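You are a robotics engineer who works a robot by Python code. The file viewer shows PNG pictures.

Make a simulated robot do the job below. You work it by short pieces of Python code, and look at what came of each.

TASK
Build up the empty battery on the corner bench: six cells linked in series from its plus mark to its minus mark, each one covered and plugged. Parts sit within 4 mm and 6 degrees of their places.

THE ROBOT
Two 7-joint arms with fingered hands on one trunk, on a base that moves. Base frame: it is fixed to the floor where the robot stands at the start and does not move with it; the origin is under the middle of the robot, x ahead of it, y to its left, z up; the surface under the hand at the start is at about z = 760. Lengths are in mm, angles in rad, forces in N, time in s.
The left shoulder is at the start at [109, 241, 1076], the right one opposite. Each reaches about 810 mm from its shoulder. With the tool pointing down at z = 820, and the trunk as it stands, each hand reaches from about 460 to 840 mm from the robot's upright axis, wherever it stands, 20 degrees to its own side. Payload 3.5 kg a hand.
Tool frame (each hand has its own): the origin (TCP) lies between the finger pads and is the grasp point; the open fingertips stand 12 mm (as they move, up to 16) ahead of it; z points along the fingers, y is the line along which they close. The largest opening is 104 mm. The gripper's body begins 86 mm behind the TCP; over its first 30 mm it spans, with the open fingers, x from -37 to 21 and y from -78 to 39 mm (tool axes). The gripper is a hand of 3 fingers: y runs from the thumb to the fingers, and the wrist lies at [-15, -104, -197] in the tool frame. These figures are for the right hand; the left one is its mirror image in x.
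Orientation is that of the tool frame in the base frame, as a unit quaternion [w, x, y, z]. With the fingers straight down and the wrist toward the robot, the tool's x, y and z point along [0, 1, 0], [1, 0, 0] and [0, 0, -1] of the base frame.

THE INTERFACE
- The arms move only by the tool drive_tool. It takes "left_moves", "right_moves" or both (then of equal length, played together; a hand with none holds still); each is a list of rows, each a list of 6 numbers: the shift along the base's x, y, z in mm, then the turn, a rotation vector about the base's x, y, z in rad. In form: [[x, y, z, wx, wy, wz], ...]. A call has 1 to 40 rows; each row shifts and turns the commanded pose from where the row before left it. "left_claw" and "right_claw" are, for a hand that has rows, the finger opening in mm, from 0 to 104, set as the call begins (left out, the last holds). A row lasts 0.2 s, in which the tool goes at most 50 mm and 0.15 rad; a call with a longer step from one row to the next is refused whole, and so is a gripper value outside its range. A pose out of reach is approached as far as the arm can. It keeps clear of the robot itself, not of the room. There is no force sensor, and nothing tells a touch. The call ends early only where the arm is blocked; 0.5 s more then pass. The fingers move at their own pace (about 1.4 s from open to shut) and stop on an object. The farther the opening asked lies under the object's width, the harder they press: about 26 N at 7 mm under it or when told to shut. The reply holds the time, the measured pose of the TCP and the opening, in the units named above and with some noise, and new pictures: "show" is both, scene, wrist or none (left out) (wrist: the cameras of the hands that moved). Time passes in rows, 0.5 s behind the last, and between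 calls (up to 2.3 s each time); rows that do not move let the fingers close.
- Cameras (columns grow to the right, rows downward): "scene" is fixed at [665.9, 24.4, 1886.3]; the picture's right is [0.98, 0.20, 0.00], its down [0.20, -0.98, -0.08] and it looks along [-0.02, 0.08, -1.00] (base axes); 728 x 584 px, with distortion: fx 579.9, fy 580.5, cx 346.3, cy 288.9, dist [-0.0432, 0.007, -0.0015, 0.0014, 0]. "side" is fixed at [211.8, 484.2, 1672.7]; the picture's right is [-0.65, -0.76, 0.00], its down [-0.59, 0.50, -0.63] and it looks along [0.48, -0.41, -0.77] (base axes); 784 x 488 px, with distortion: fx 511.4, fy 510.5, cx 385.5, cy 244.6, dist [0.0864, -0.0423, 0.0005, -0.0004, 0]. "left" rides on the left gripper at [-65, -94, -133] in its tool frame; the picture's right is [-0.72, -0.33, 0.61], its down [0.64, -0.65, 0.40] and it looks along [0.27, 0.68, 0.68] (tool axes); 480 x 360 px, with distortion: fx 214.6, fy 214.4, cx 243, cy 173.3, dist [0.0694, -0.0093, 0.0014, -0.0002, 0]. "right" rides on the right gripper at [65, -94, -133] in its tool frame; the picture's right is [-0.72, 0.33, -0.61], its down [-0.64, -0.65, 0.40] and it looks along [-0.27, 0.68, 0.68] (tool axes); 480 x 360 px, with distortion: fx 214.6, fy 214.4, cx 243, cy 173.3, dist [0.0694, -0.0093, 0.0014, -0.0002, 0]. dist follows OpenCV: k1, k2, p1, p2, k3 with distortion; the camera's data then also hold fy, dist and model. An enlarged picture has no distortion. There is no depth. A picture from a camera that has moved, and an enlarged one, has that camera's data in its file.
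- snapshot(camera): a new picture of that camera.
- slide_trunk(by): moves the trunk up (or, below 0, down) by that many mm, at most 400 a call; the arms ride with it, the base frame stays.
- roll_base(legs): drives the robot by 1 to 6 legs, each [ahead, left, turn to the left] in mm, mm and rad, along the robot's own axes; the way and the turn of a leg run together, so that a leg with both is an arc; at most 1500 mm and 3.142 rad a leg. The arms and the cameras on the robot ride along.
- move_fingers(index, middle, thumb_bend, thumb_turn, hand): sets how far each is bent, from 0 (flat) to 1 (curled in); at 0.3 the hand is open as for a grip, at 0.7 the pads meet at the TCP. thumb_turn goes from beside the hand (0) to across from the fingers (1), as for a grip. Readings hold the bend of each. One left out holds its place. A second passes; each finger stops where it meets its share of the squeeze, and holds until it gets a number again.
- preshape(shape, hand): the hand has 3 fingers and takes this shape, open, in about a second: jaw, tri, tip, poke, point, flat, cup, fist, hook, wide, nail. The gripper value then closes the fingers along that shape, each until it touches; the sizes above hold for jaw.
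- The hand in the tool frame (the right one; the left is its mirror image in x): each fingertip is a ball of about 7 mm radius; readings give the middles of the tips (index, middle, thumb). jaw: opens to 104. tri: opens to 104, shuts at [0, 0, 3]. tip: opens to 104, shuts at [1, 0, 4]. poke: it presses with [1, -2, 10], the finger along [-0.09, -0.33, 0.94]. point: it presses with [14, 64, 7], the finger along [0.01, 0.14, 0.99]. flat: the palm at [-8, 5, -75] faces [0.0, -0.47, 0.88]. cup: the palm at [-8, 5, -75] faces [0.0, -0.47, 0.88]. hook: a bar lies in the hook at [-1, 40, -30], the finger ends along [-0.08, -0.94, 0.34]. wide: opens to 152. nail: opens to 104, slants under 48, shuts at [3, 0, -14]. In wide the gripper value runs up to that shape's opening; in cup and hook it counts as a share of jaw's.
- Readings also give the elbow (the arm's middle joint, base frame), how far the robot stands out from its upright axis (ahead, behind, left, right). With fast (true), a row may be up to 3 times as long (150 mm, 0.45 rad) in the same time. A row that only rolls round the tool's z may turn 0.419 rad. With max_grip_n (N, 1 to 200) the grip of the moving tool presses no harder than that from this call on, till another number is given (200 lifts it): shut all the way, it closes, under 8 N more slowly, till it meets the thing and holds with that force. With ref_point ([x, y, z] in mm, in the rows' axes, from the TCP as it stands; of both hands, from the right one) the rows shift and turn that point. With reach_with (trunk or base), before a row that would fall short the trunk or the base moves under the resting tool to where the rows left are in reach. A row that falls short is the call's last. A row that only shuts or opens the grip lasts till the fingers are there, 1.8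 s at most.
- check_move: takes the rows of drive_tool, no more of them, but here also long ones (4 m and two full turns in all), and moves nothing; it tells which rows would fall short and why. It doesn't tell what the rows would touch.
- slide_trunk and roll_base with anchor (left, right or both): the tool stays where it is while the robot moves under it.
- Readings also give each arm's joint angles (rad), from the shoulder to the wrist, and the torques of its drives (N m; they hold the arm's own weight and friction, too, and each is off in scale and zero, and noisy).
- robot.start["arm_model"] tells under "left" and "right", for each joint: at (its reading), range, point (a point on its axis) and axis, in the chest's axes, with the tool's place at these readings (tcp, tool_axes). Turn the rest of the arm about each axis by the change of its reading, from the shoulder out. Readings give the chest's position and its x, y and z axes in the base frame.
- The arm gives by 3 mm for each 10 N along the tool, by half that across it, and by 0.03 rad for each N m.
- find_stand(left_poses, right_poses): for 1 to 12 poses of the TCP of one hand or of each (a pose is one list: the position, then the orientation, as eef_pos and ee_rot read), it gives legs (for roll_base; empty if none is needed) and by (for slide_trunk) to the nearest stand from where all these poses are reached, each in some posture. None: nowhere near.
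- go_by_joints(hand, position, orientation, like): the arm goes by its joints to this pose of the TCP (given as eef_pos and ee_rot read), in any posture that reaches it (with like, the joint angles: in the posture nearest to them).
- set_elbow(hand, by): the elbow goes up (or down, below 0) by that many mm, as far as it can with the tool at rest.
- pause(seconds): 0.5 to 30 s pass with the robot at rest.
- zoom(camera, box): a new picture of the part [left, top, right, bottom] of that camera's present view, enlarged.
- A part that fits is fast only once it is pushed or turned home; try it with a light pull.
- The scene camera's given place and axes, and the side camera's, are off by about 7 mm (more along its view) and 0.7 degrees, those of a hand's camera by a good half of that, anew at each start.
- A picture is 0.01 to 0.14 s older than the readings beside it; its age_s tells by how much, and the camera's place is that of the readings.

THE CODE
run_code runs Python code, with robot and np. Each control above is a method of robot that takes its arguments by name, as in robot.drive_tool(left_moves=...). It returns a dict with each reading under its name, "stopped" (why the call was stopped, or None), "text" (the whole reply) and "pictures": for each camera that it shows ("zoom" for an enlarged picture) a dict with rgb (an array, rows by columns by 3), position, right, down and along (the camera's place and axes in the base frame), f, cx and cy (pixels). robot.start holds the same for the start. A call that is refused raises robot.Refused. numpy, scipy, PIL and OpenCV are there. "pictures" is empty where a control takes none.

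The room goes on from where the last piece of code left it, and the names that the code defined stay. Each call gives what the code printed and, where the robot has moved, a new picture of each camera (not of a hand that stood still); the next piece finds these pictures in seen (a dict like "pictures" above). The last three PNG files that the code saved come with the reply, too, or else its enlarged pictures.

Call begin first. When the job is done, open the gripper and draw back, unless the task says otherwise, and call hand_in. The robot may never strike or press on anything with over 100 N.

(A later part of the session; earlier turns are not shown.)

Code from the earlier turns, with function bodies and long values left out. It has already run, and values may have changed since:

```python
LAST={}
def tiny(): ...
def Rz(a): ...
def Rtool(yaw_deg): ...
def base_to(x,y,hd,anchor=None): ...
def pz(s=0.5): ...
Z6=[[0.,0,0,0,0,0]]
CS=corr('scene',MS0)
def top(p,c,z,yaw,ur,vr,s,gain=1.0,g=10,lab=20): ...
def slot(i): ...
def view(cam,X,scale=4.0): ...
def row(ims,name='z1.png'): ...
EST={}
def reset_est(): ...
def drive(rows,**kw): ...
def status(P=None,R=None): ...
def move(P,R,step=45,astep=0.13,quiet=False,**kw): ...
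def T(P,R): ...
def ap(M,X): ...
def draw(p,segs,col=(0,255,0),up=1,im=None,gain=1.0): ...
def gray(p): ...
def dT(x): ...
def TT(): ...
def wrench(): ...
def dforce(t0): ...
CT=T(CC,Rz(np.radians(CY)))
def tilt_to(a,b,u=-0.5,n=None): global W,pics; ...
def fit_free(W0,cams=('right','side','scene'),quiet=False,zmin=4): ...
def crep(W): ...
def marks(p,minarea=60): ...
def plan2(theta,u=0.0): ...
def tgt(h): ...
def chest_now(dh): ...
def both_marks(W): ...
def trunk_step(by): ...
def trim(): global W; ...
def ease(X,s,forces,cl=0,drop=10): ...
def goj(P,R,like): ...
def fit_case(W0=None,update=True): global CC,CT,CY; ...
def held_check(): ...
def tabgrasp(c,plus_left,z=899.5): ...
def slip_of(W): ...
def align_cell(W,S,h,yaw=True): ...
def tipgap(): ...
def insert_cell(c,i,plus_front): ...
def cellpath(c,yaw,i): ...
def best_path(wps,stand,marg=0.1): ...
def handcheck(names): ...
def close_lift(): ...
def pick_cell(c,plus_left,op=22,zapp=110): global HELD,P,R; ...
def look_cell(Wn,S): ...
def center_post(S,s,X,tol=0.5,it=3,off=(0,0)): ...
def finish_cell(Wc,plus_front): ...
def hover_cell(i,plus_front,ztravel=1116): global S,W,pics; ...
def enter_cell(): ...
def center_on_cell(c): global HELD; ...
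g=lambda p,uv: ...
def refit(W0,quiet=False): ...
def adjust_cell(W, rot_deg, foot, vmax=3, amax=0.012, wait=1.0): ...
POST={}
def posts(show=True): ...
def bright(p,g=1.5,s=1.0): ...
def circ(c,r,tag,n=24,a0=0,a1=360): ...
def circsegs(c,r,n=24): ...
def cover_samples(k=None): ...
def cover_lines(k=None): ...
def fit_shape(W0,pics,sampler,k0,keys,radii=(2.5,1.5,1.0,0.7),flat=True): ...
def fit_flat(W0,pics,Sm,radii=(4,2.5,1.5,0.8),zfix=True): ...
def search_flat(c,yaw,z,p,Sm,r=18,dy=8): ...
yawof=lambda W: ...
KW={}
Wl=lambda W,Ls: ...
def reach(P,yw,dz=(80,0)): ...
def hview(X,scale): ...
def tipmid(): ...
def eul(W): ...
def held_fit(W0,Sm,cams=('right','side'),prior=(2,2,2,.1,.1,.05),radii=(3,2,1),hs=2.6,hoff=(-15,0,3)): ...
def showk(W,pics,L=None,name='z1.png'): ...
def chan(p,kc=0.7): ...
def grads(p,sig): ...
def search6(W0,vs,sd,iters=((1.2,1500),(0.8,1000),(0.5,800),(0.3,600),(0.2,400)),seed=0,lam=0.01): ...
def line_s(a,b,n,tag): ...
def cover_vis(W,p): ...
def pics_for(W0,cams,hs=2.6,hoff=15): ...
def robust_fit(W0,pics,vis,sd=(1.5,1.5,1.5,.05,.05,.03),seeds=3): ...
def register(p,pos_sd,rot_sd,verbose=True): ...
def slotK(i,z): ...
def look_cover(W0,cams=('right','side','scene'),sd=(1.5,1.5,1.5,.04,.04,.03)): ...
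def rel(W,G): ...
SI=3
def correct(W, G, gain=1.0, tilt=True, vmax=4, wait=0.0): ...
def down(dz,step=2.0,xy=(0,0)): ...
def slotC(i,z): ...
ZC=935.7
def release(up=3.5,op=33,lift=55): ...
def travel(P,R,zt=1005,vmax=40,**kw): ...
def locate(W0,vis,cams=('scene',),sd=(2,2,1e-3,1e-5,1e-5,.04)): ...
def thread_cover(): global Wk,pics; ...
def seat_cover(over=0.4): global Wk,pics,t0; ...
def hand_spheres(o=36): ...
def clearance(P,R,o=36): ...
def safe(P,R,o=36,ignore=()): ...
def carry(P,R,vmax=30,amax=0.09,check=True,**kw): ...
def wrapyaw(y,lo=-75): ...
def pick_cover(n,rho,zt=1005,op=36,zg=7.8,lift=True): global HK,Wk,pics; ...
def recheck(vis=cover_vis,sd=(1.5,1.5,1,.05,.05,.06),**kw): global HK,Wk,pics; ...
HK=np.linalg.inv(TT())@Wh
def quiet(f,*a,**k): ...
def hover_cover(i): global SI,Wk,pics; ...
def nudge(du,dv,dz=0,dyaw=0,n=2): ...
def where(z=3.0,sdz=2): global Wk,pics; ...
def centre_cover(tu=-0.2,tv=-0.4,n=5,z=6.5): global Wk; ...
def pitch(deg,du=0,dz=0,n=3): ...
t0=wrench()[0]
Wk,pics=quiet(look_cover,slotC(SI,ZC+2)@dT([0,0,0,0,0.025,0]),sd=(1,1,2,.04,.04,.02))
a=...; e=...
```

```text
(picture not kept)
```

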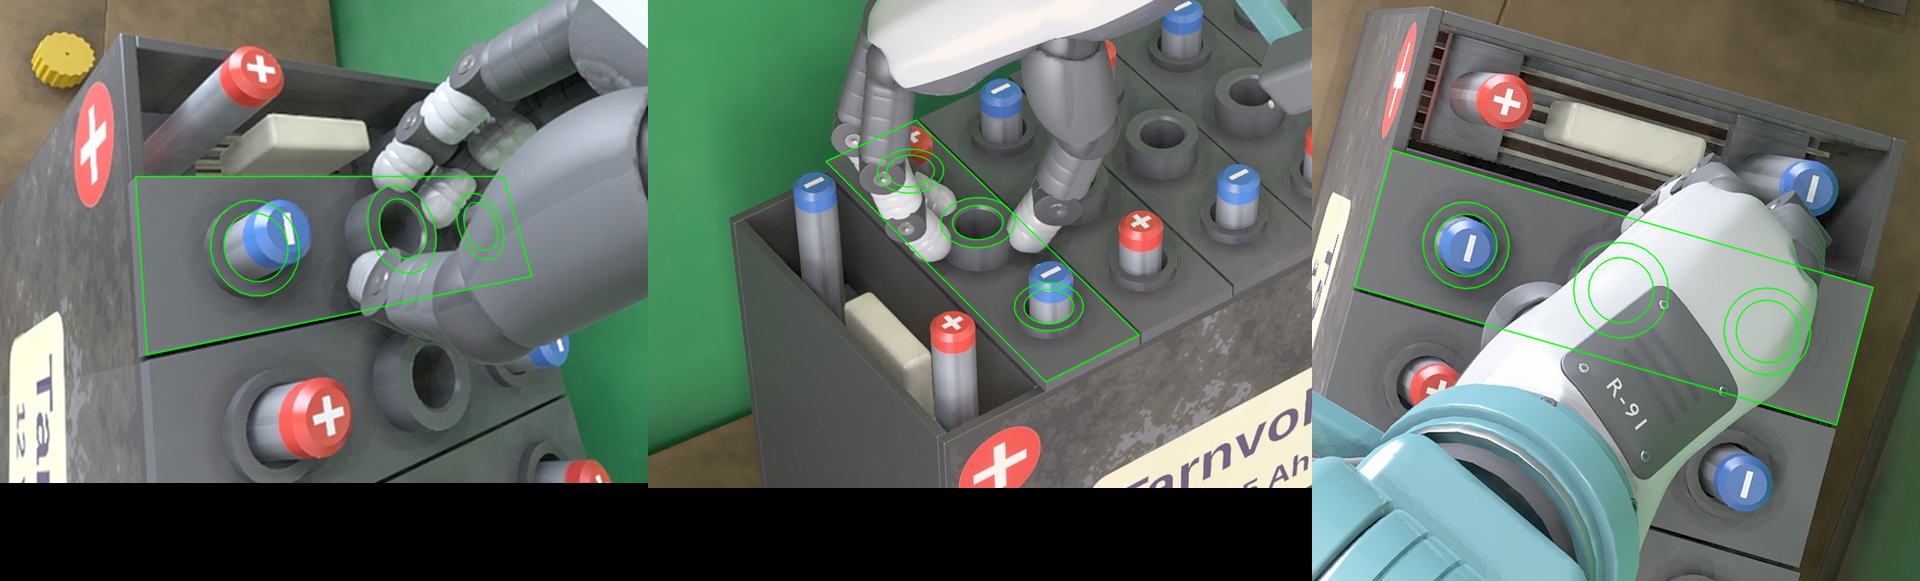

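```python
tiny()
nudge(-1.0,-1.2,2.5); e,a=where(0.2,1); nudge(0,0,-1.5); e,a=where(0.2,1)
release(up=1.5,op=29)
carry(np.r_[EST['P'][:2]-[60,0],1030],Rtool(45))
print(LAST['chest position'],LAST['stands out'])
base_to(120,20,0.25); reset_est(); status()
print(reach(ap(KW['K5'],[0,0,12]),40,dz=(200,0)),reach(slot(1)+[0,0,17],45))
```

```text
sc [0.51, 0.52, 0.43]
[-0.74  0.17  0.17] [ 0.61 -0.11  0.5 ] [-1.7 -1.8 -1.4]
 sc [0.53, 0.59, 0.42]
[-0.7   0.2   0.02] [ 0.21 -0.07  0.49] [ 0.3  0.2 -3.9]
est [ 783.7  -10.7 1030.9] err [-0.8 -0.1 -0.9] [ 0.22  0.33 -0.23] raw [784.1, -10.6, 1031.3] open 26.5 elbz 1187.4
[247.0, 63.2, 1178.8] [594.0, 240.0, 342.0, 563.0]
base [118.7, 22.5, 0.252] [594.0, 240.0, 342.0, 563.0]
est [ 700.9  -94.3 1030.5] raw [700.9, -94.3, 1030.5] open 26.5 elbz 1186.9
ok ok
at 872 s; pictures: scene, right, left, side, tiny.png
```

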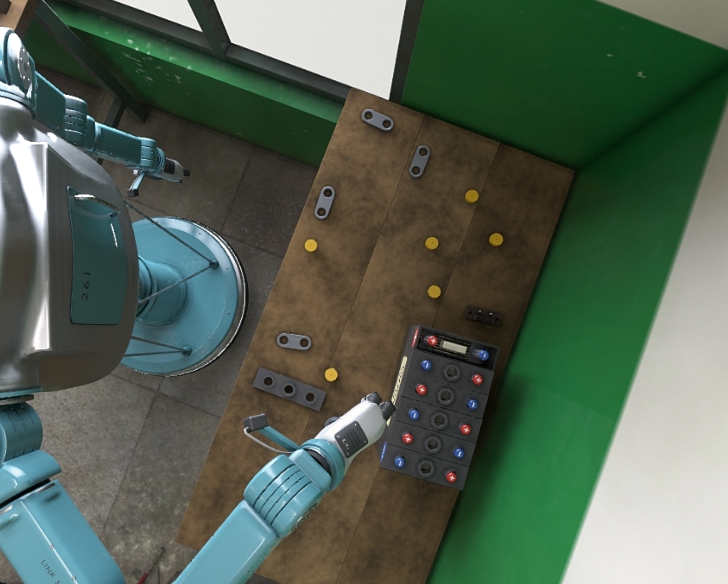

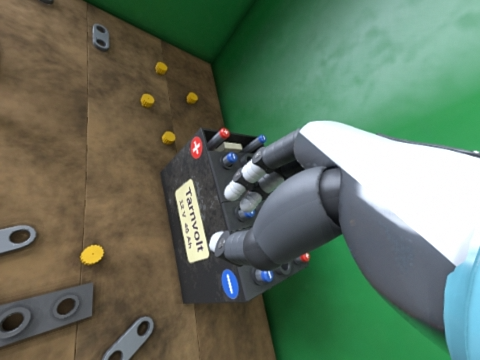

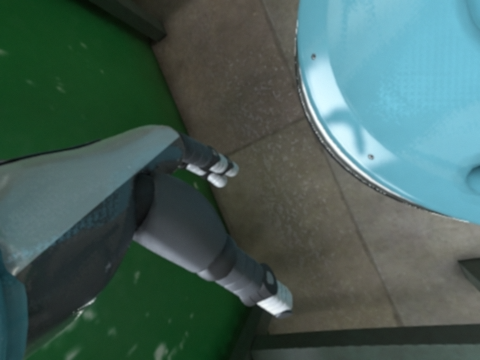

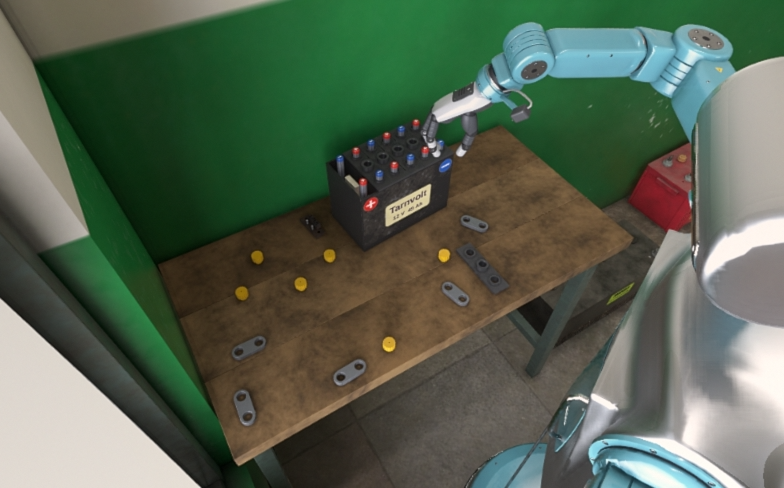

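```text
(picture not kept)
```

```python
tiny()
_=posts()
quiet(pick_cover,'K5',48,op=32,zg=8.5); recheck()
ok=quiet(hover_cover,1); showk(Wk,pics); print(ok,LAST['right_fingertips'])
if ok:
    quiet(thread_cover)
    drive(Z6*2,right_claw=0,max_grip_n=9); pz(0.5); t0=wrench()[0]; e,a=where(7.5)
    print(centre_cover(tu=-0.3,tv=0.35,n=6))
showk(Wk,pics)
```

```text
1 ['+ [-2.45  1.26]', '- [-2.46  1.35]']
2 ['- [-1.72  0.33]', '+ [-1.76  0.48]']
3 ['+ [0.9  0.49]', '- [ 0.86 -0.11]']
4 ['- [ 0.37 -1.54]', '+ [ 0.3  -1.44]']
5 ['+ [ 0.19 -0.86]', '- [ 0.12 -1.04]']
6 ['- [-1.57 -0.92]', '+ [-1.67 -1.  ]']
yaw 38.466730393929964
hand cam [0.51] [ 0.1  -0.57  0.  ] 0.46
[-0.4 -0.7 -1.2]
gap 35.7 [[8.7, 18.9, 5.0], [-8.4, 14.9, 2.9], [0.2, -18.8, 2.2]]
held [0.53] [ 2.43 -1.59 -0.65] [ -0.62   0.28 -25.34] [[8.6, 16.7, 4.4], [-8.4, 14.9, 2.9], [-0.1, -18.2, 2.2]]
held [0.51] [-0.02  0.01 -0.01] [ -0.57   0.17 -25.36] tips [[2.9, 18.5, 7.5], [17.3, 9.4, 9.0], [-4.7, -16.7, 9.3]]
held [0.42] [ 0.04 -0.53 -0.14] [-0.56 -0.64 -6.51] tips [[2.7, 19.0, 7.5], [17.4, 10.2, 8.7], [-3.9, -16.4, 9.1]]
 sc [0.49, 0.65, 0.4]
(array([ 0.11,  0.87, 36.35]), array([ 0.59, -0.99,  0.63]))
 sc [0.48, 0.64, 0.44]
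[-0.07 -0.45 29.16] [-0.25 -0.12  0.25]
True [[8.6, 16.7, 4.4], [-8.4, 14.9, 2.9], [-0.1, -18.2, 2.2]]
 sc [0.54, 0.62, 0.47]
[-0.75  0.27 20.39] [-0.22 -0.17  0.29] [-0.9 -1.2  0.5]
 sc [0.43, 0.48, 0.42]
(array([-2.17,  1.34,  6.49]), array([-0.25, -0.07,  0.36])) [-1.3 -0.7  0.7]
 sc [0.38, 0.56, 0.41]
[-2.27  1.33  6.5 ] [-1.03 -0.35 -0.53] [0. 0. 0.]
 sc [0.41, 0.51, 0.4]
[-1.26  0.83  6.7 ] [-1.23 -0.5   0.07] [0.1 0.1 0.6]
 sc [0.41, 0.55, 0.42]
[-1.21  0.89  6.78] [-1.05 -0.2   0.11] [ 0.9 -0.3 -0.8]
 sc [0.46, 0.48, 0.42]
[-1.19  0.88  6.51] [-0.98  0.31 -0.03] [ 3.7 -0.2 -0.8]
 sc [0.42, 0.49, 0.42]
[-1.13  0.82  5.84] [-0.53  1.1   0.05] [ 3.1 -1.4 -0.6]
 sc [0.45, 0.52, 0.36]
[-0.75  0.75  6.35] [-0.64  0.99  0.04] [ 4.9 -0.6  0.2]
 sc [0.37, 0.49, 0.42]
[-0.68  0.21  6.6 ] [-0.55  1.01  0.1 ] [ 3.9 -1.4  1.1]
False
at 898 s; pictures: scene, right, side, tiny.png, z1.png
```

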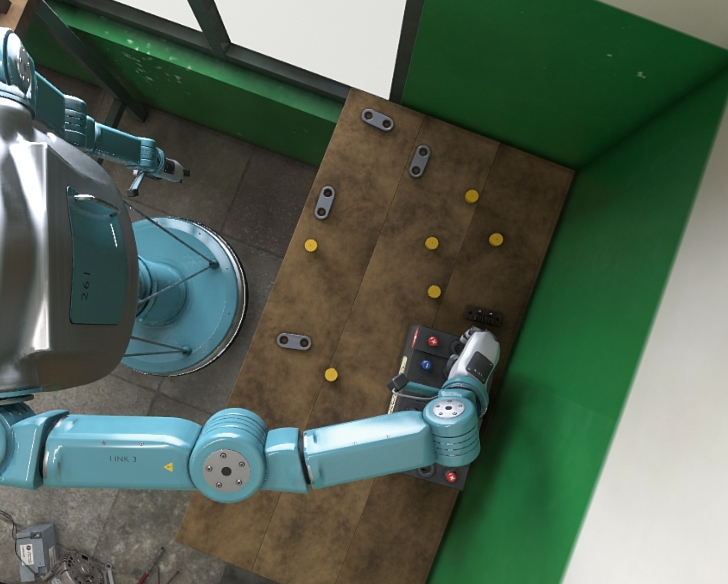

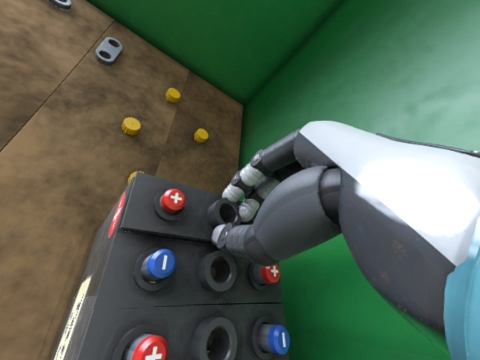

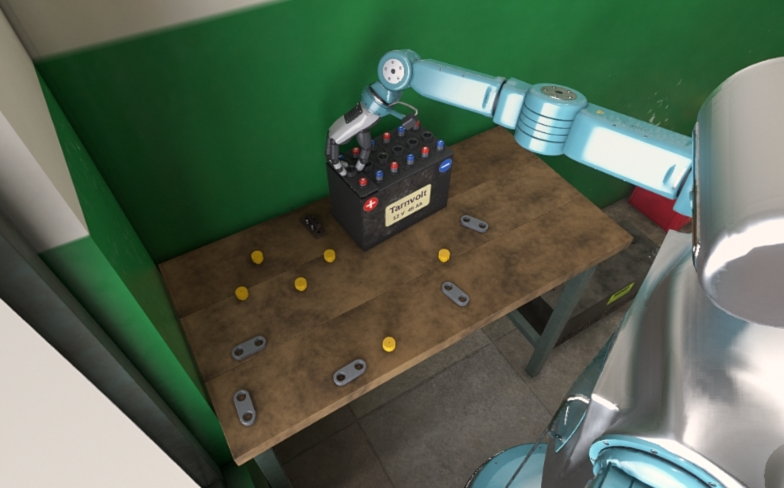

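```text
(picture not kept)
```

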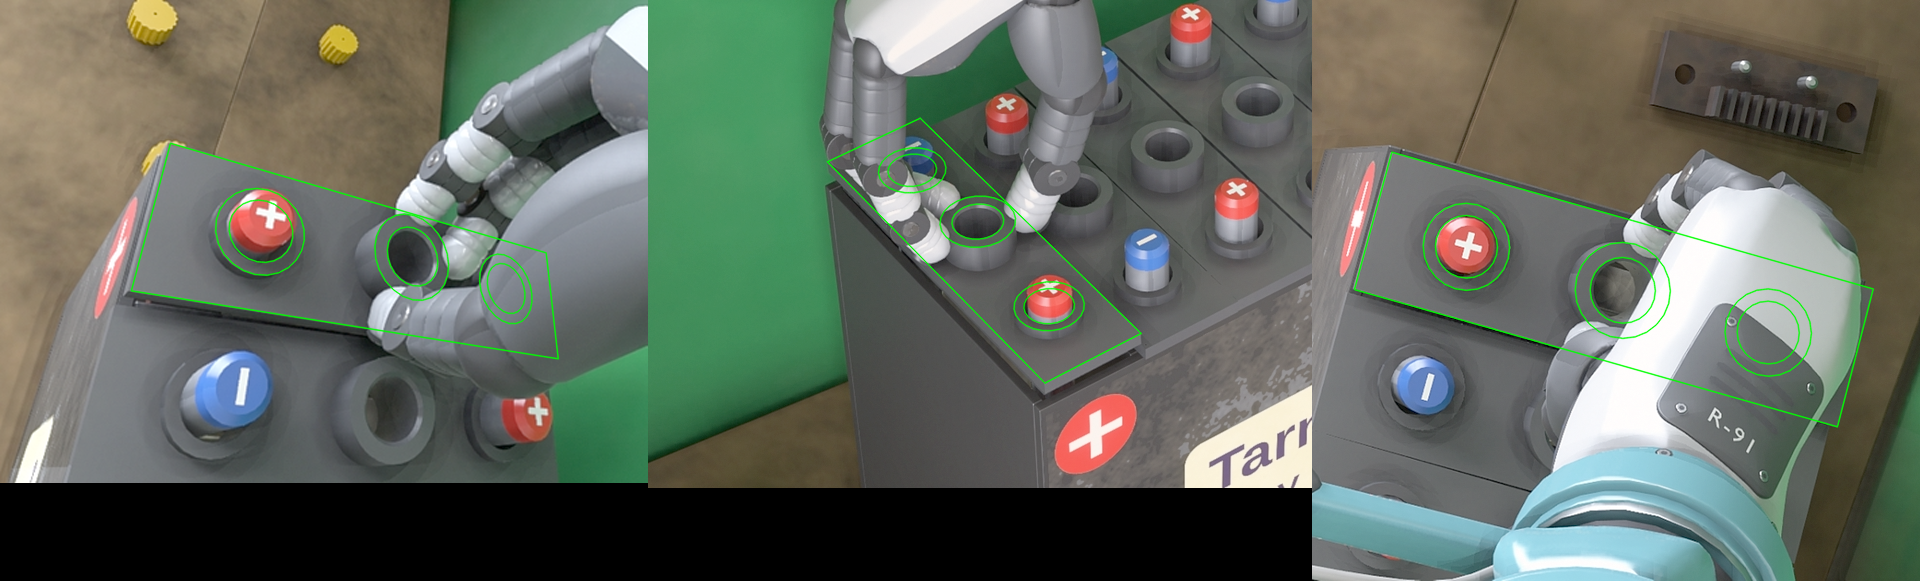

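```python
tiny()
nudge(0.6,0.2,0); e,a=where(6.3)
pitch(-1.5,0,-3.3); Wk,pics=quiet(look_cover,slotC(SI,ZC+3.5)@dT([0,0,0,0,0.025,0]),sd=(1,1,2,.04,.05,.02)); e,a=rel(Wk,slotC(SI,ZC)); print(e,a,dforce(t0).round(1))
if e[2]<4.3:
    pitch(-2.0,0.6,-3.8); Wk,pics=quiet(look_cover,slotC(SI,ZC+1.5)@dT([0,0,0,0,0.02,0]),sd=(1,1,2,.04,.04,.02)); e,a=rel(Wk,slotC(SI,ZC)); print(e,a,dforce(t0).round(1))
    if e[2]<1.7:
        pitch(-0.6,-1.0,-3.0); e,a=where(0.3,1)
showk(Wk,pics); print(LAST['right_fingertips'])
```

```text
sc [0.27, 0.55, 0.42]
[0.06 0.32 6.59] [-1.09  1.24  0.33] [ 4.7 -0.1  0.3]
 sc [0.2, 0.56, 0.35]
[0.49 0.45 4.85] [0.06 3.04 0.35] [ 5.7  0.4 -2. ]
[[8.3, 18.9, 5.1], [-9.1, 12.5, 3.0], [1.5, -17.0, 3.2]]
at 900 s; pictures: scene, side, tiny.png, z1.png
```

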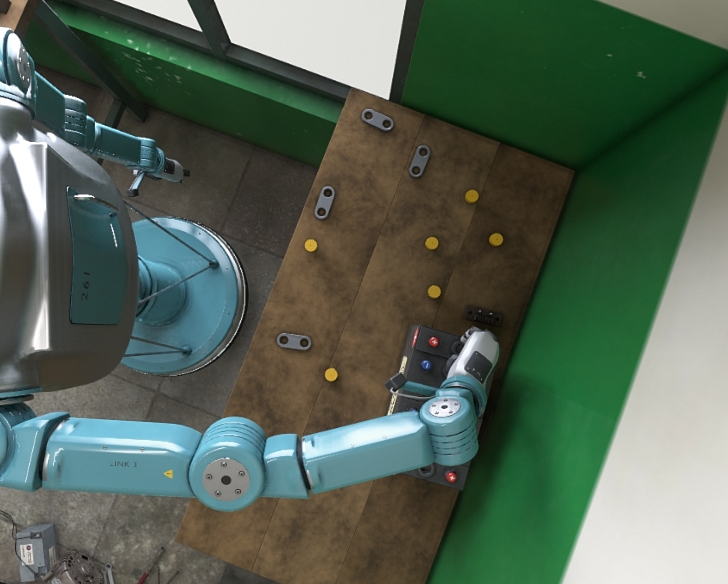

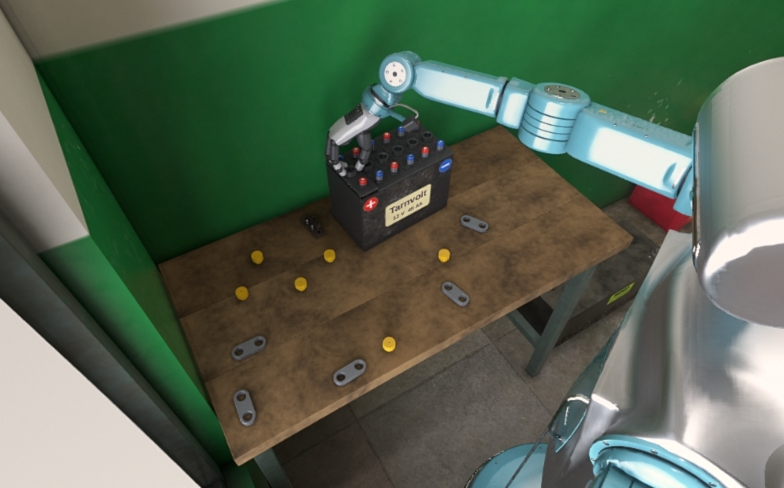

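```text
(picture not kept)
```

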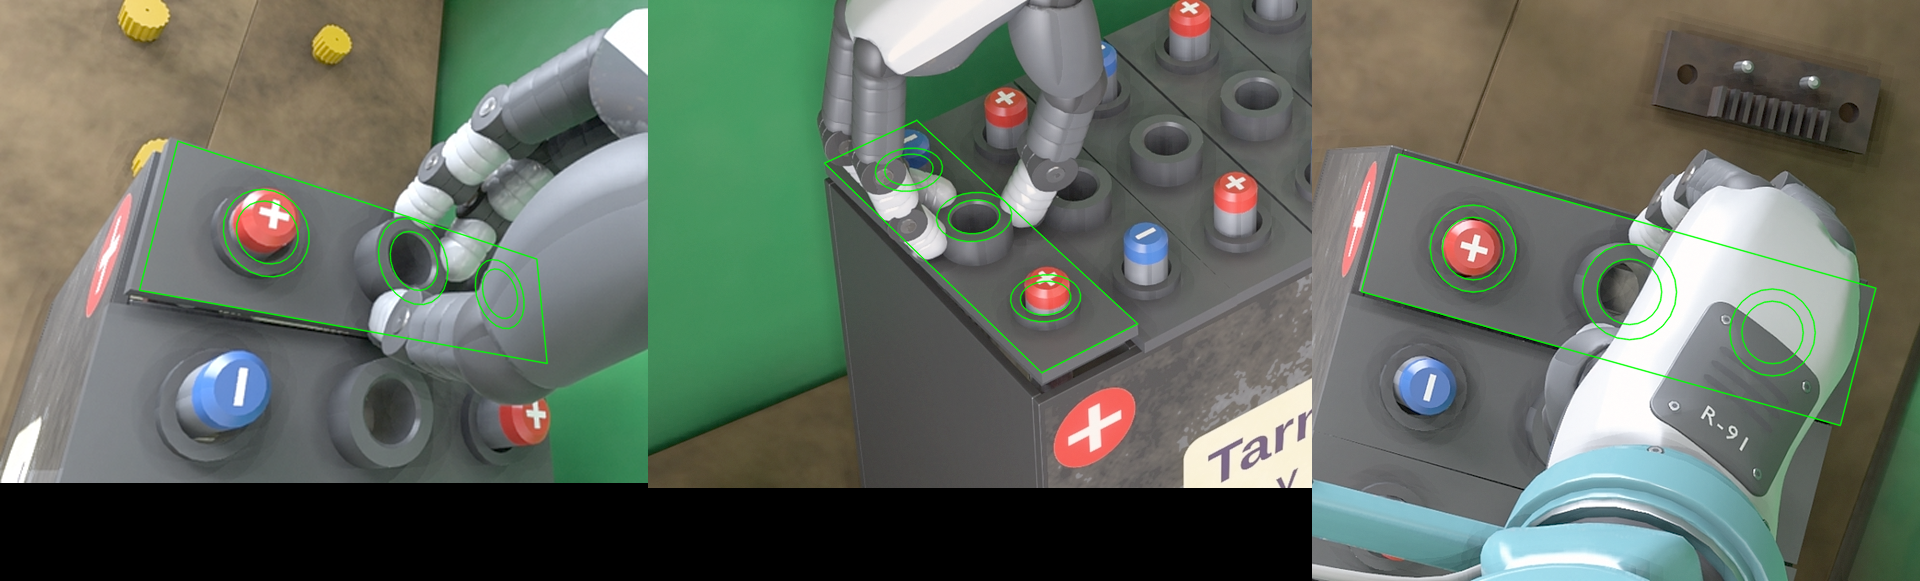

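```python
tiny()
P1=dict((k,POST.pop(k)) for k in [(1,-43),(1,43)])
pitch(-2.0,-0.5,-4.2); Wk,pics=quiet(look_cover,slotC(SI,ZC+2)@dT([0,0,0,0,0.025,0]),sd=(1,1,2,.04,.04,.02)); e,a=rel(Wk,slotC(SI,ZC)); print(e,a,dforce(t0).round(1))
if e[2]<2.2:
    pitch(-0.6,-1.0,-3.2); e,a=where(0.3,1)
POST.update(P1)
showk(Wk,pics); print(LAST['right_fingertips'])
```

```text
sc [0.47, 0.57, 0.41]
[0.79 0.12 0.3 ] [-0.29  0.18  0.14] [ 4.7 -0.3 -1.3]
 sc [0.49, 0.56, 0.42]
[ 0.83 -0.06 -0.01] [ 0.01 -0.21  0.32] [ 4.5  0.6 -4.7]
[[8.3, 18.9, 5.1], [-9.1, 12.5, 3.0], [0.1, -16.2, 1.8]]
at 901 s; pictures: scene, right, side, tiny.png, z1.png
```

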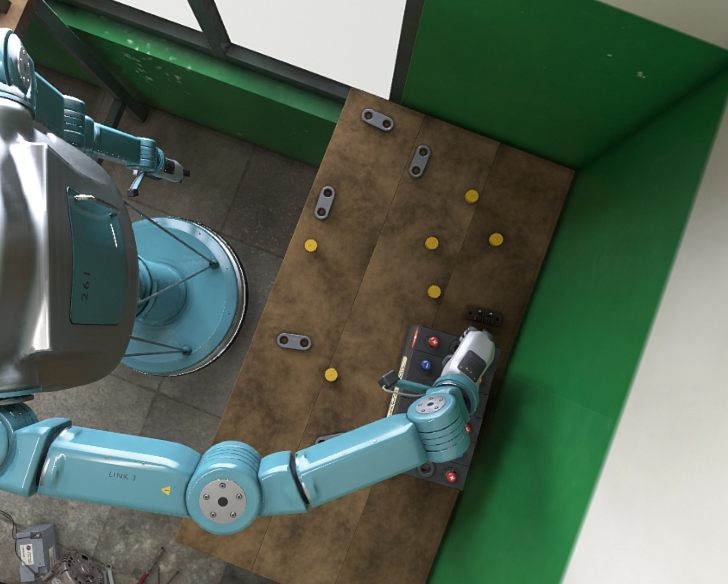

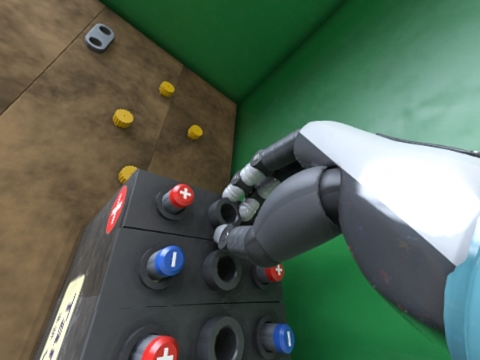

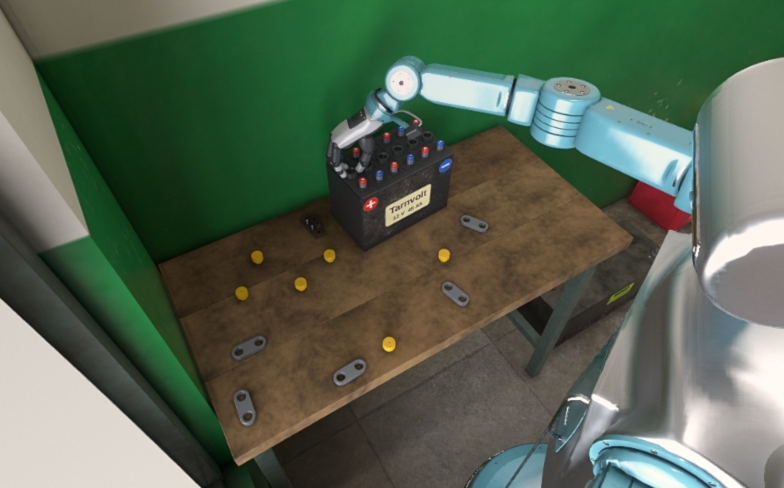

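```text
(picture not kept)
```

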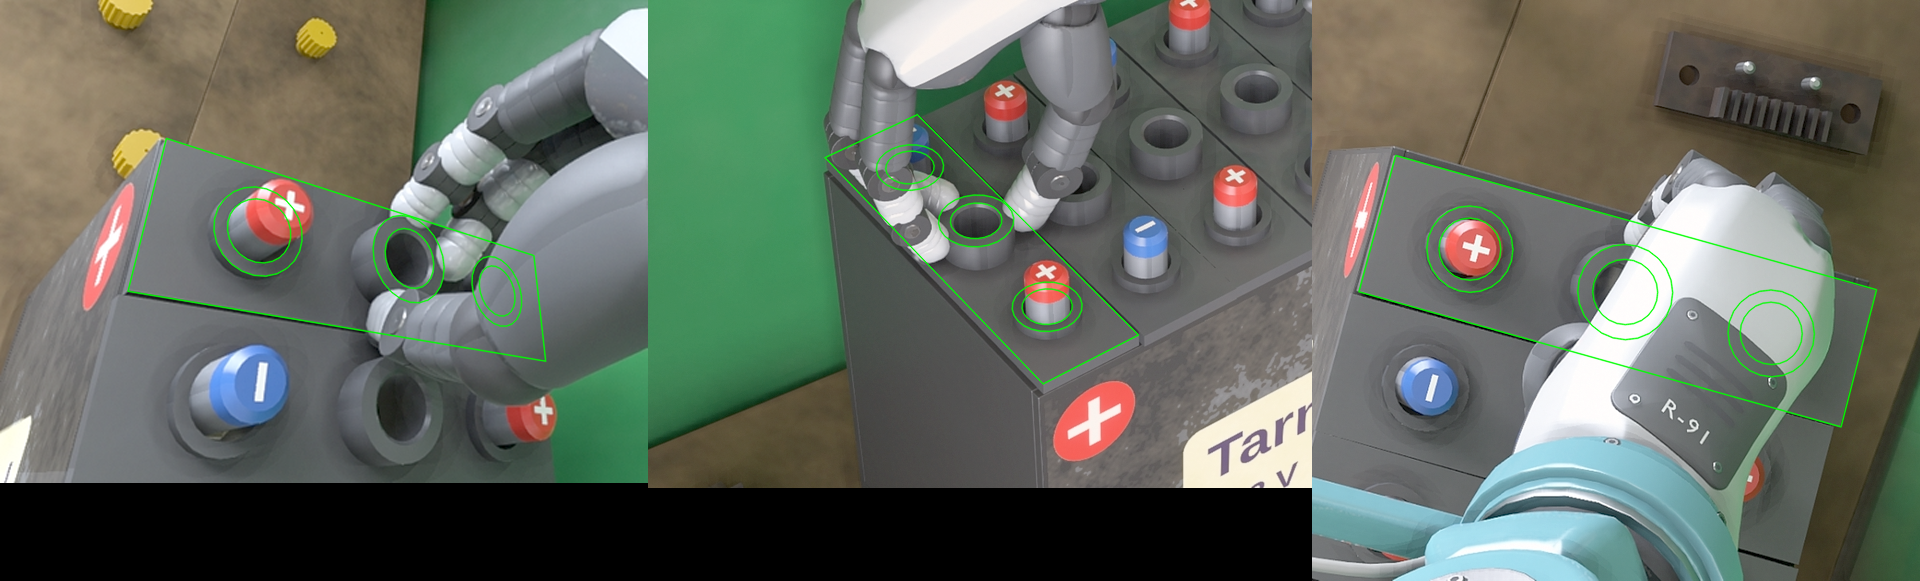

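```python
tiny()
nudge(-2.5,0,2.5); release(up=0.5,op=28)
travel([600,20,1005],Rtool(20)); 
pics=posts()
def check_covers():
    ps=[register(view('scene',ap(CT,[0,vv,10]),5.5),0.7,1e-5,False) for vv in (80,0,-80)]; pd=[register(view('side',ap(CT,[0,vv,10]),5.5),0.7,1e-5,False) for vv in (80,0,-80)]
    for i in range(1,7):
        pp=[ps[(i-1)//2],pd[(i-1)//2]]
        for p in pp: chan(p)
        W,sc=robust_fit(slotC(i,ZC),pp,cover_vis,sd=(0.8,0.6,1.5,.02,.02,.01),seeds=2); KC[i]=W; print('cover',i,*rel(W,slotC(i,ZC)),sc)
    return ps,pd
KC={}
ps,pd=check_covers()
carry([600,-5,840],Rtool(20))
q=view('right',[565,0,768],4); ps_=view('scene',[575,265,768],6); pd_=view('side',[575,265,768],6)
row([bright(q,1.2,1.3),top(ps_,(575,265),769,80,(-45,45),(-30,30),8,gain=1.2),bright(pd[1],1.4)[:,100:-100]])
```

```text
est [ 852.1   26.5 1004.5] err [ 0.8 -0.3  0.5] [-0.04  0.01  0.02] raw [851.1, 26.8, 1003.9] open 30.3 elbz 1175.0
est [ 599.9   19.3 1005.5] err [ 0.1  0.7 -0.5] [-0.04 -0.06 -0.18] raw [599.9, 19.0, 1005.7] open 30.3 elbz 1202.7
1 ['+ [-0.13 -0.01]', '- [-0.16  0.67]']
2 ['- [-1.68  0.32]', '+ [-1.72  0.43]']
3 ['+ [0.91 0.43]', '- [ 0.87 -0.16]']
4 ['- [ 0.38 -1.57]', '+ [ 0.33 -1.47]']
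5 ['+ [ 0.23 -0.88]', '- [ 0.14 -1.08]']
6 ['- [-1.56 -0.92]', '+ [-1.66 -1.02]']
cover 1 [-0.41  0.62 -0.05] [ 0.16 -0.09  0.12] [0.82, 0.69]
cover 2 [-0.78  0.57  0.03] [ 0.01 -0.05  0.15] [0.81, 0.71]
cover 3 [ 0.49 -0.55  0.02] [ 0.46 -0.06  0.02] [0.77, 0.68]
cover 4 [ 0.32 -0.2   0.15] [ 0.28 -0.02 -0.03] [0.79, 0.63]
cover 5 [-0.11 -0.14  0.21] [ 0.29 -0.01 -0.06] [0.8, 0.64]
cover 6 [-0.64 -0.07  0.31] [ 0.28 -0.01 -0.03] [0.8, 0.64]
est [599.5  -4.2 839.8] err [ 0.5 -0.8  0.2] [ 0.1  -0.26  0.14] raw [599.2, -3.9, 839.7] open 30.3 elbz 1111.3
at 912 s; pictures: scene, right, side, tiny.png, z1.png
```

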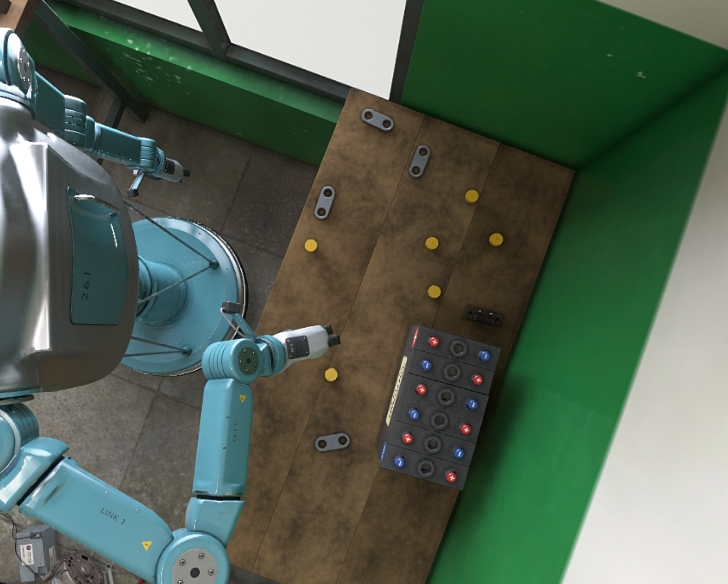

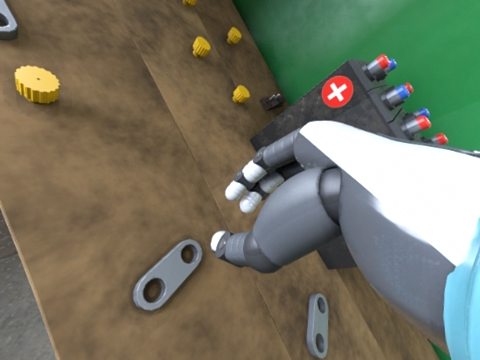

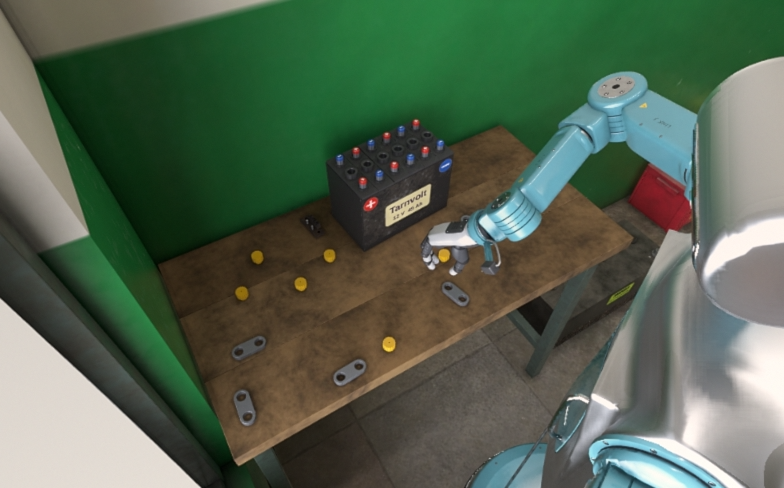

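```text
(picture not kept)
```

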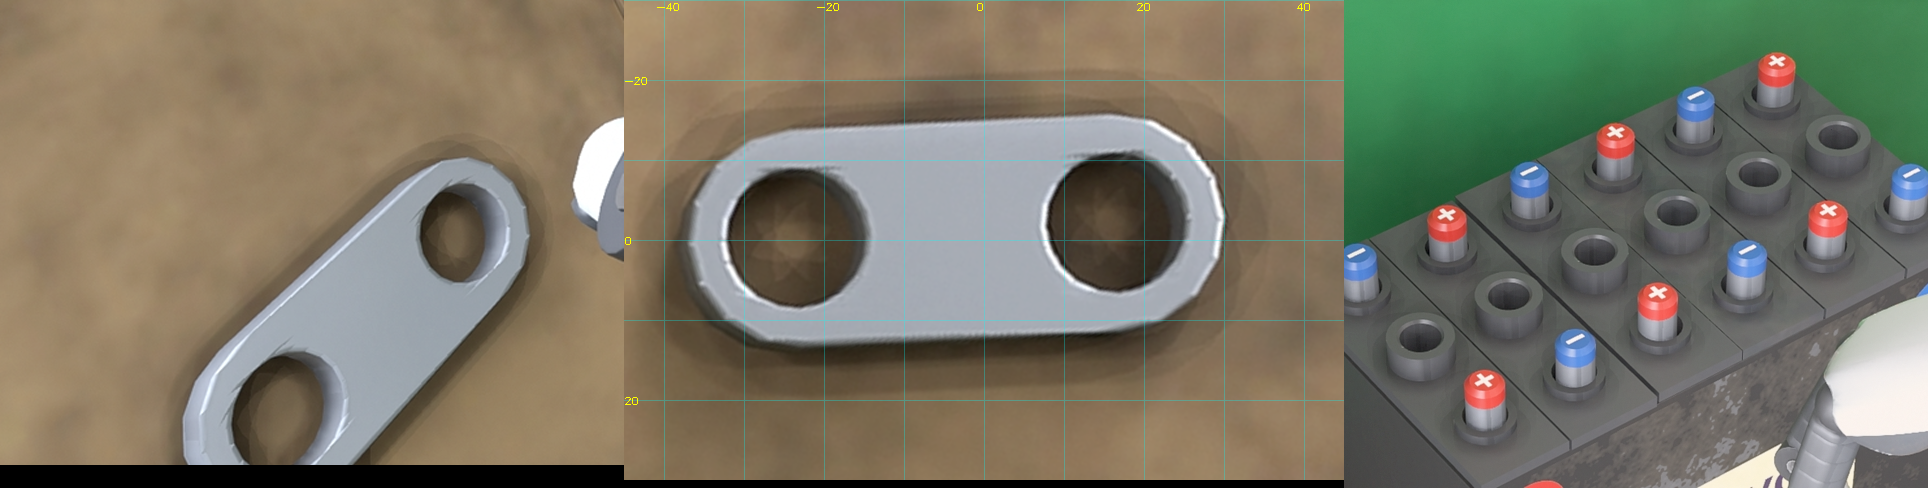

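```python
tiny()
LP=dict(R=13.3,r=8.6,t=8.0,d=20.0)
def stadium(R,d,z,n=10):
    S=line_s((-d,-R,z),(d,-R,z),n,'s')+line_s((d,R,z),(-d,R,z),n,'s')
    return S+circ((d,0,z),R,'e',n,-90,90)+circ((-d,0,z),R,'e',n,90,270)
def link_vis(W,p,k=None):
    k=k or LP; c=ap(np.linalg.inv(W),p['position']); S=[]
    for s in stadium(k['R'],k['d'],0):
        X=s[0]; nrm=np.r_[X[0]-np.clip(X[0],-k['d'],k['d']),X[1],0]; nrm/=np.linalg.norm(nrm); v=(c-X)/np.linalg.norm(c-X)
        S.append((X-[0,0,k['t']-0.6],s[1],'edge','bot') if nrm@v>0 else (X-[0,0,0.8],s[1],'edge','top'))
    for sx in (-1,1):
        for s in circ((sx*k['d'],0,0),k['r'],'h',20):
            X=s[0]; nrm=-(X-[sx*k['d'],0,0])/k['r']; v=(c-X)/np.linalg.norm(c-X)
            if nrm@v>0.05:
                S.append((X-[0,0,0.6],s[1],'edge','hfar'))
                sh=v[:2]/v[2]*k['t']
                if np.linalg.norm(X[:2]+sh-[sx*k['d'],0])<k['r']-0.8: S.append((X-[0,0,k['t']-0.6],s[1],'edge','hbot'))
            else: S.append((X-[0,0,0.4],s[1],'edge','hnear'))
    return S
def link_lines(k=None):
    k=k or LP; S=[]
    for z in (0,-k['t']):
        a=np.radians(np.r_[np.linspace(-90,90,9),np.linspace(90,270,9),-90]); cx=np.r_[[k['d']]*9,[-k['d']]*9,k['d']]
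        P=np.c_[cx+k['R']*np.cos(a),k['R']*np.sin(a),np.full(19,z)]; S+=[(P[i],P[i+1]) for i in range(18)]
    for sx in (-1,1): S+=circsegs((sx*k['d'],0,0),k['r'],20)
    return np.array(S)
LS=link_vis(T([0,0,769],np.eye(3)),dict(position=np.array([0,0,5000.])))
LW={}; ZL=768.6; chan(CS)
for n,c,yw in (('L1',(644.3,445.2),-14.8),('L2',(735,380),80),('L3',(575,262),82),('L4',(570,-10),8),('L5',(676,-192.7),20.4)):
    W0=search_flat(c,yw,ZL,CS,LS); W,sc=robust_fit(W0,[CS],link_vis,sd=(1,1,1e-3,1e-5,1e-5,.03),seeds=2); LW[n]=W; print(n,W[:3,3].round(1),round(yawof(W),2),sc)
pp=[hview(LW['L4'][:3,3],4),view('side',LW['L4'][:3,3],6),CS]
for p in pp: chan(p)
for t in (6.5,7,7.5,8,8.5,9,10):
    k=dict(LP,t=t); vis=lambda W,p:link_vis(W,p,k)
    W,sc=robust_fit(LW['L4'],pp[1:],vis,sd=(.7,.7,1.5,1e-5,1e-5,.01),seeds=1); W2,sc2=robust_fit(W,pp[:1],vis,sd=(1.5,1.5,.5,1e-5,1e-5,.02),seeds=1); print(t,W[:3,3].round(2),sc,W2[:3,3].round(2),sc2)
LL=link_lines(); W,sc=robust_fit(LW['L4'],pp[1:],link_vis,sd=(.7,.7,1.5,1e-5,1e-5,.01)); W2,sc2=robust_fit(W,pp[:1],link_vis,sd=(1.5,1.5,.5,1e-5,1e-5,.02))
row([draw(pp[0],Wl(W2,LL),up=2),draw(pp[1],Wl(W,LL),up=2.5)[250:-250,550:-550]])
```

```text
L1 [644.7 446.4 768.6] -14.25 [0.64]
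L2 [742.4 379.  768.6] 79.21 [0.75]
L3 [572.9 262.1 768.6] 82.81 [0.74]
L4 [566.7 -17.  768.6] 3.18 [0.93]
L5 [ 676.3 -192.5  768.6] 20.52 [0.77]
6.5 [566.59 -17.07 769.96] [0.47, 0.95] [565.68 -17.07 770.32] [0.77]
7 [566.67 -17.02 770.04] [0.38, 0.96] [565.75 -17.1  770.2 ] [0.73]
7.5 [566.71 -16.99 769.92] [0.33, 0.95] [565.72 -17.07 770.25] [0.69]
8 [566.68 -16.99 769.33] [0.4, 0.92] [565.64 -17.02 770.39] [0.68]
8.5 [566.66 -17.01 769.31] [0.46, 0.92] [565.64 -17.01 770.39] [0.82]
9 [566.57 -17.06 769.57] [0.59, 0.92] [565.68 -17.02 770.25] [0.86]
10 [566.07 -17.12 770.34] [0.88, 0.57] [565.72 -17.05 770.24] [0.89]
at 912 s; pictures: tiny.png, z1.png
```

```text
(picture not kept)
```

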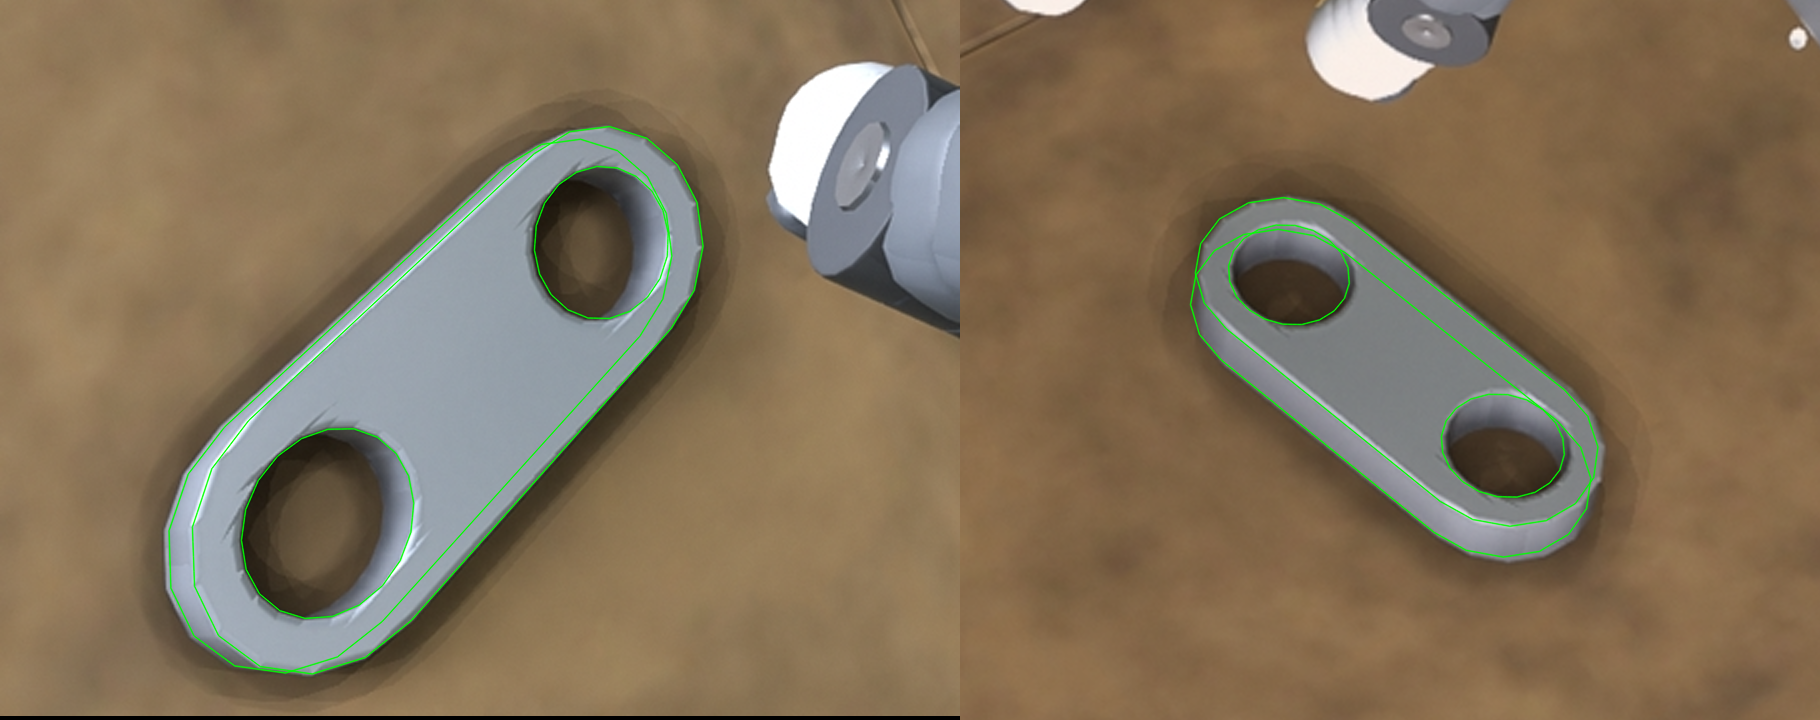

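```python
tiny()
LP['t']=10.0; ZL=770.4; LL=link_lines(); LS=link_vis(T([0,0,769],np.eye(3)),dict(position=np.array([0,0,5000.])))
for n in LW:
    W,sc=robust_fit(T(np.r_[LW[n][:2,3],ZL],LW[n][:3,:3]),[CS],link_vis,sd=(1,1,1e-3,1e-5,1e-5,.03),seeds=2); LW[n]=W; print(n,W[:3,3].round(1),round(yawof(W),2),sc)
def lpics(W0,cams,hs=3.2): return pics_for(W0,cams,hs=hs,hoff=0)
def touch_down(Pg,Rg,fmax=2.5,extra=3.0):
    t0=wrench()[0]; move(Pg+[0,0,1.5],Rg,step=2,quiet=True)
    for j in range(int(extra/0.9)+2):
        f=dforce(t0); print('  z %.1f'%LAST['right_eef_pos'][2],f.round(1))
        if f[2]<-fmax: break
        drive([[0,0,-0.9,0,0,0]])
def pick_link(n,yw,zt=1005,op=37,ignore=()):
    global HK,Wk,pics
    LW[n]=T(LW[n][:3,3],Rz(np.radians(yw-90))); Rg=Rtool(yw); Pg=np.r_[LW[n][:2,3],772.0]-Rg@np.array([0,-0.4,0]); safe(Pg,Rg,op,ignore)
    travel(Pg+[0,0,55],Rg,zt=zt,right_claw=op,max_grip_n=200); carry(Pg+[0,0,18],Rg,vmax=15,check=False)
    pics=lpics(LW[n],('right',)); Wh,sc=robust_fit(LW[n],pics,link_vis,sd=(2,2,1e-3,1e-5,1e-5,.04)); d=(Wh-LW[n])[:3,3]; print('hand cam',sc,d.round(2),round(yawof(Wh)-yawof(LW[n]),2))
    if sc[0]<0.4 or np.abs(d).max()>3.5: showk(Wh,pics,LL); raise RuntimeError('link not where expected')
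    Pg=Pg+0.5*d; carry(Pg+[0,0,5],Rg,vmax=5,check=False); touch_down(Pg,Rg)
    drive(Z6*2,right_claw=10,max_grip_n=6); pz(0.5); drive(Z6*2,right_claw=5,max_grip_n=10); print('gap',round(tipgap(),1),LAST['right_fingertips'])
    if not 33<tipgap()<43: raise RuntimeError('grip')
    HK=np.linalg.inv(TT())@LW[n]; drive([[0,0,3,0,0,0]]*3+[[0,0,6,0,0,0]]*2)
    if recheck(link_vis,sd=(1.5,1.5,1.5,.06,.06,.04),hs=3.2,hoff=0)<0.4: showk(Wk,pics,LL); raise RuntimeError('held fit')
quiet(pick_link,'L4',wrapyaw(yawof(LW['L4'])+90,-60),zt=840)
pics+=lpics(Wk,('side',)); showk(Wk,pics,LL)
```

```text
L1 [644.8 445.5 770.4] -14.36 [0.74]
L2 [742.2 378.4 770.4] 79.24 [0.91]
L3 [573.1 261.6 770.4] 82.91 [0.76]
L4 [566.8 -16.9 770.4] 3.2 [0.86]
L5 [ 676.3 -192.3  770.4] 20.52 [0.94]
hand cam [0.77] [ 1.45 -0.37 -0.  ] 0.66
  z 774.0 [-0.9 -0.9  2. ]
  z 774.0 [-0.5 -0.6  1.6]
  z 772.8 [ 0.3 -1.9 -0.3]
  z 772.6 [-0.  -0.9 -2.5]
gap 38.2 [[8.0, 17.6, 4.0], [-9.0, 17.7, 4.2], [0.1, -20.5, 2.2]]
held [0.67] [-0.08 -2.15  0.71] [0.69 1.4  2.99] tips [[-6.8, 19.9, -1.6], [10.2, 20.1, -1.5], [1.1, -18.1, 0.9]]
at 924 s; pictures: scene, right, side, tiny.png, z1.png
```

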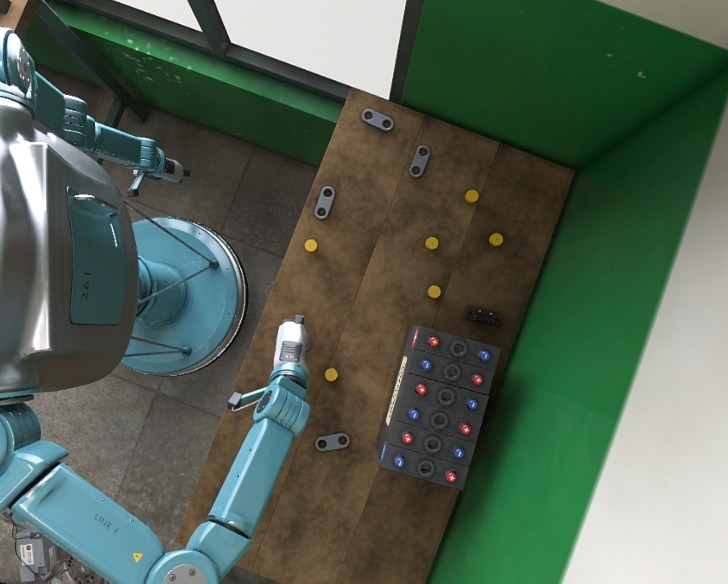

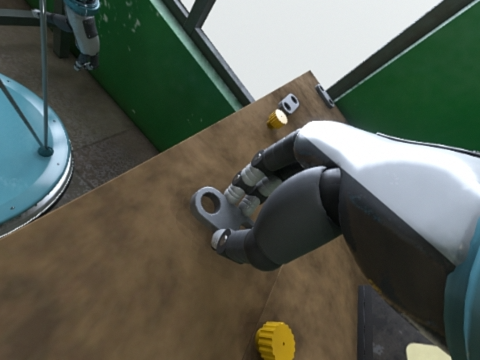

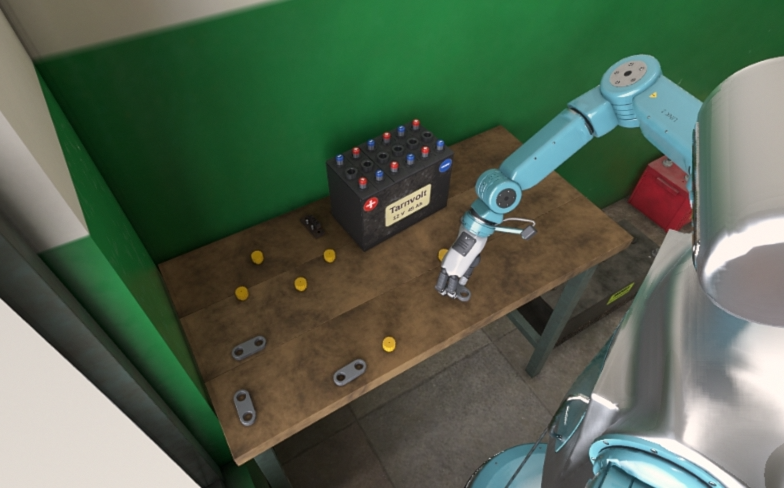

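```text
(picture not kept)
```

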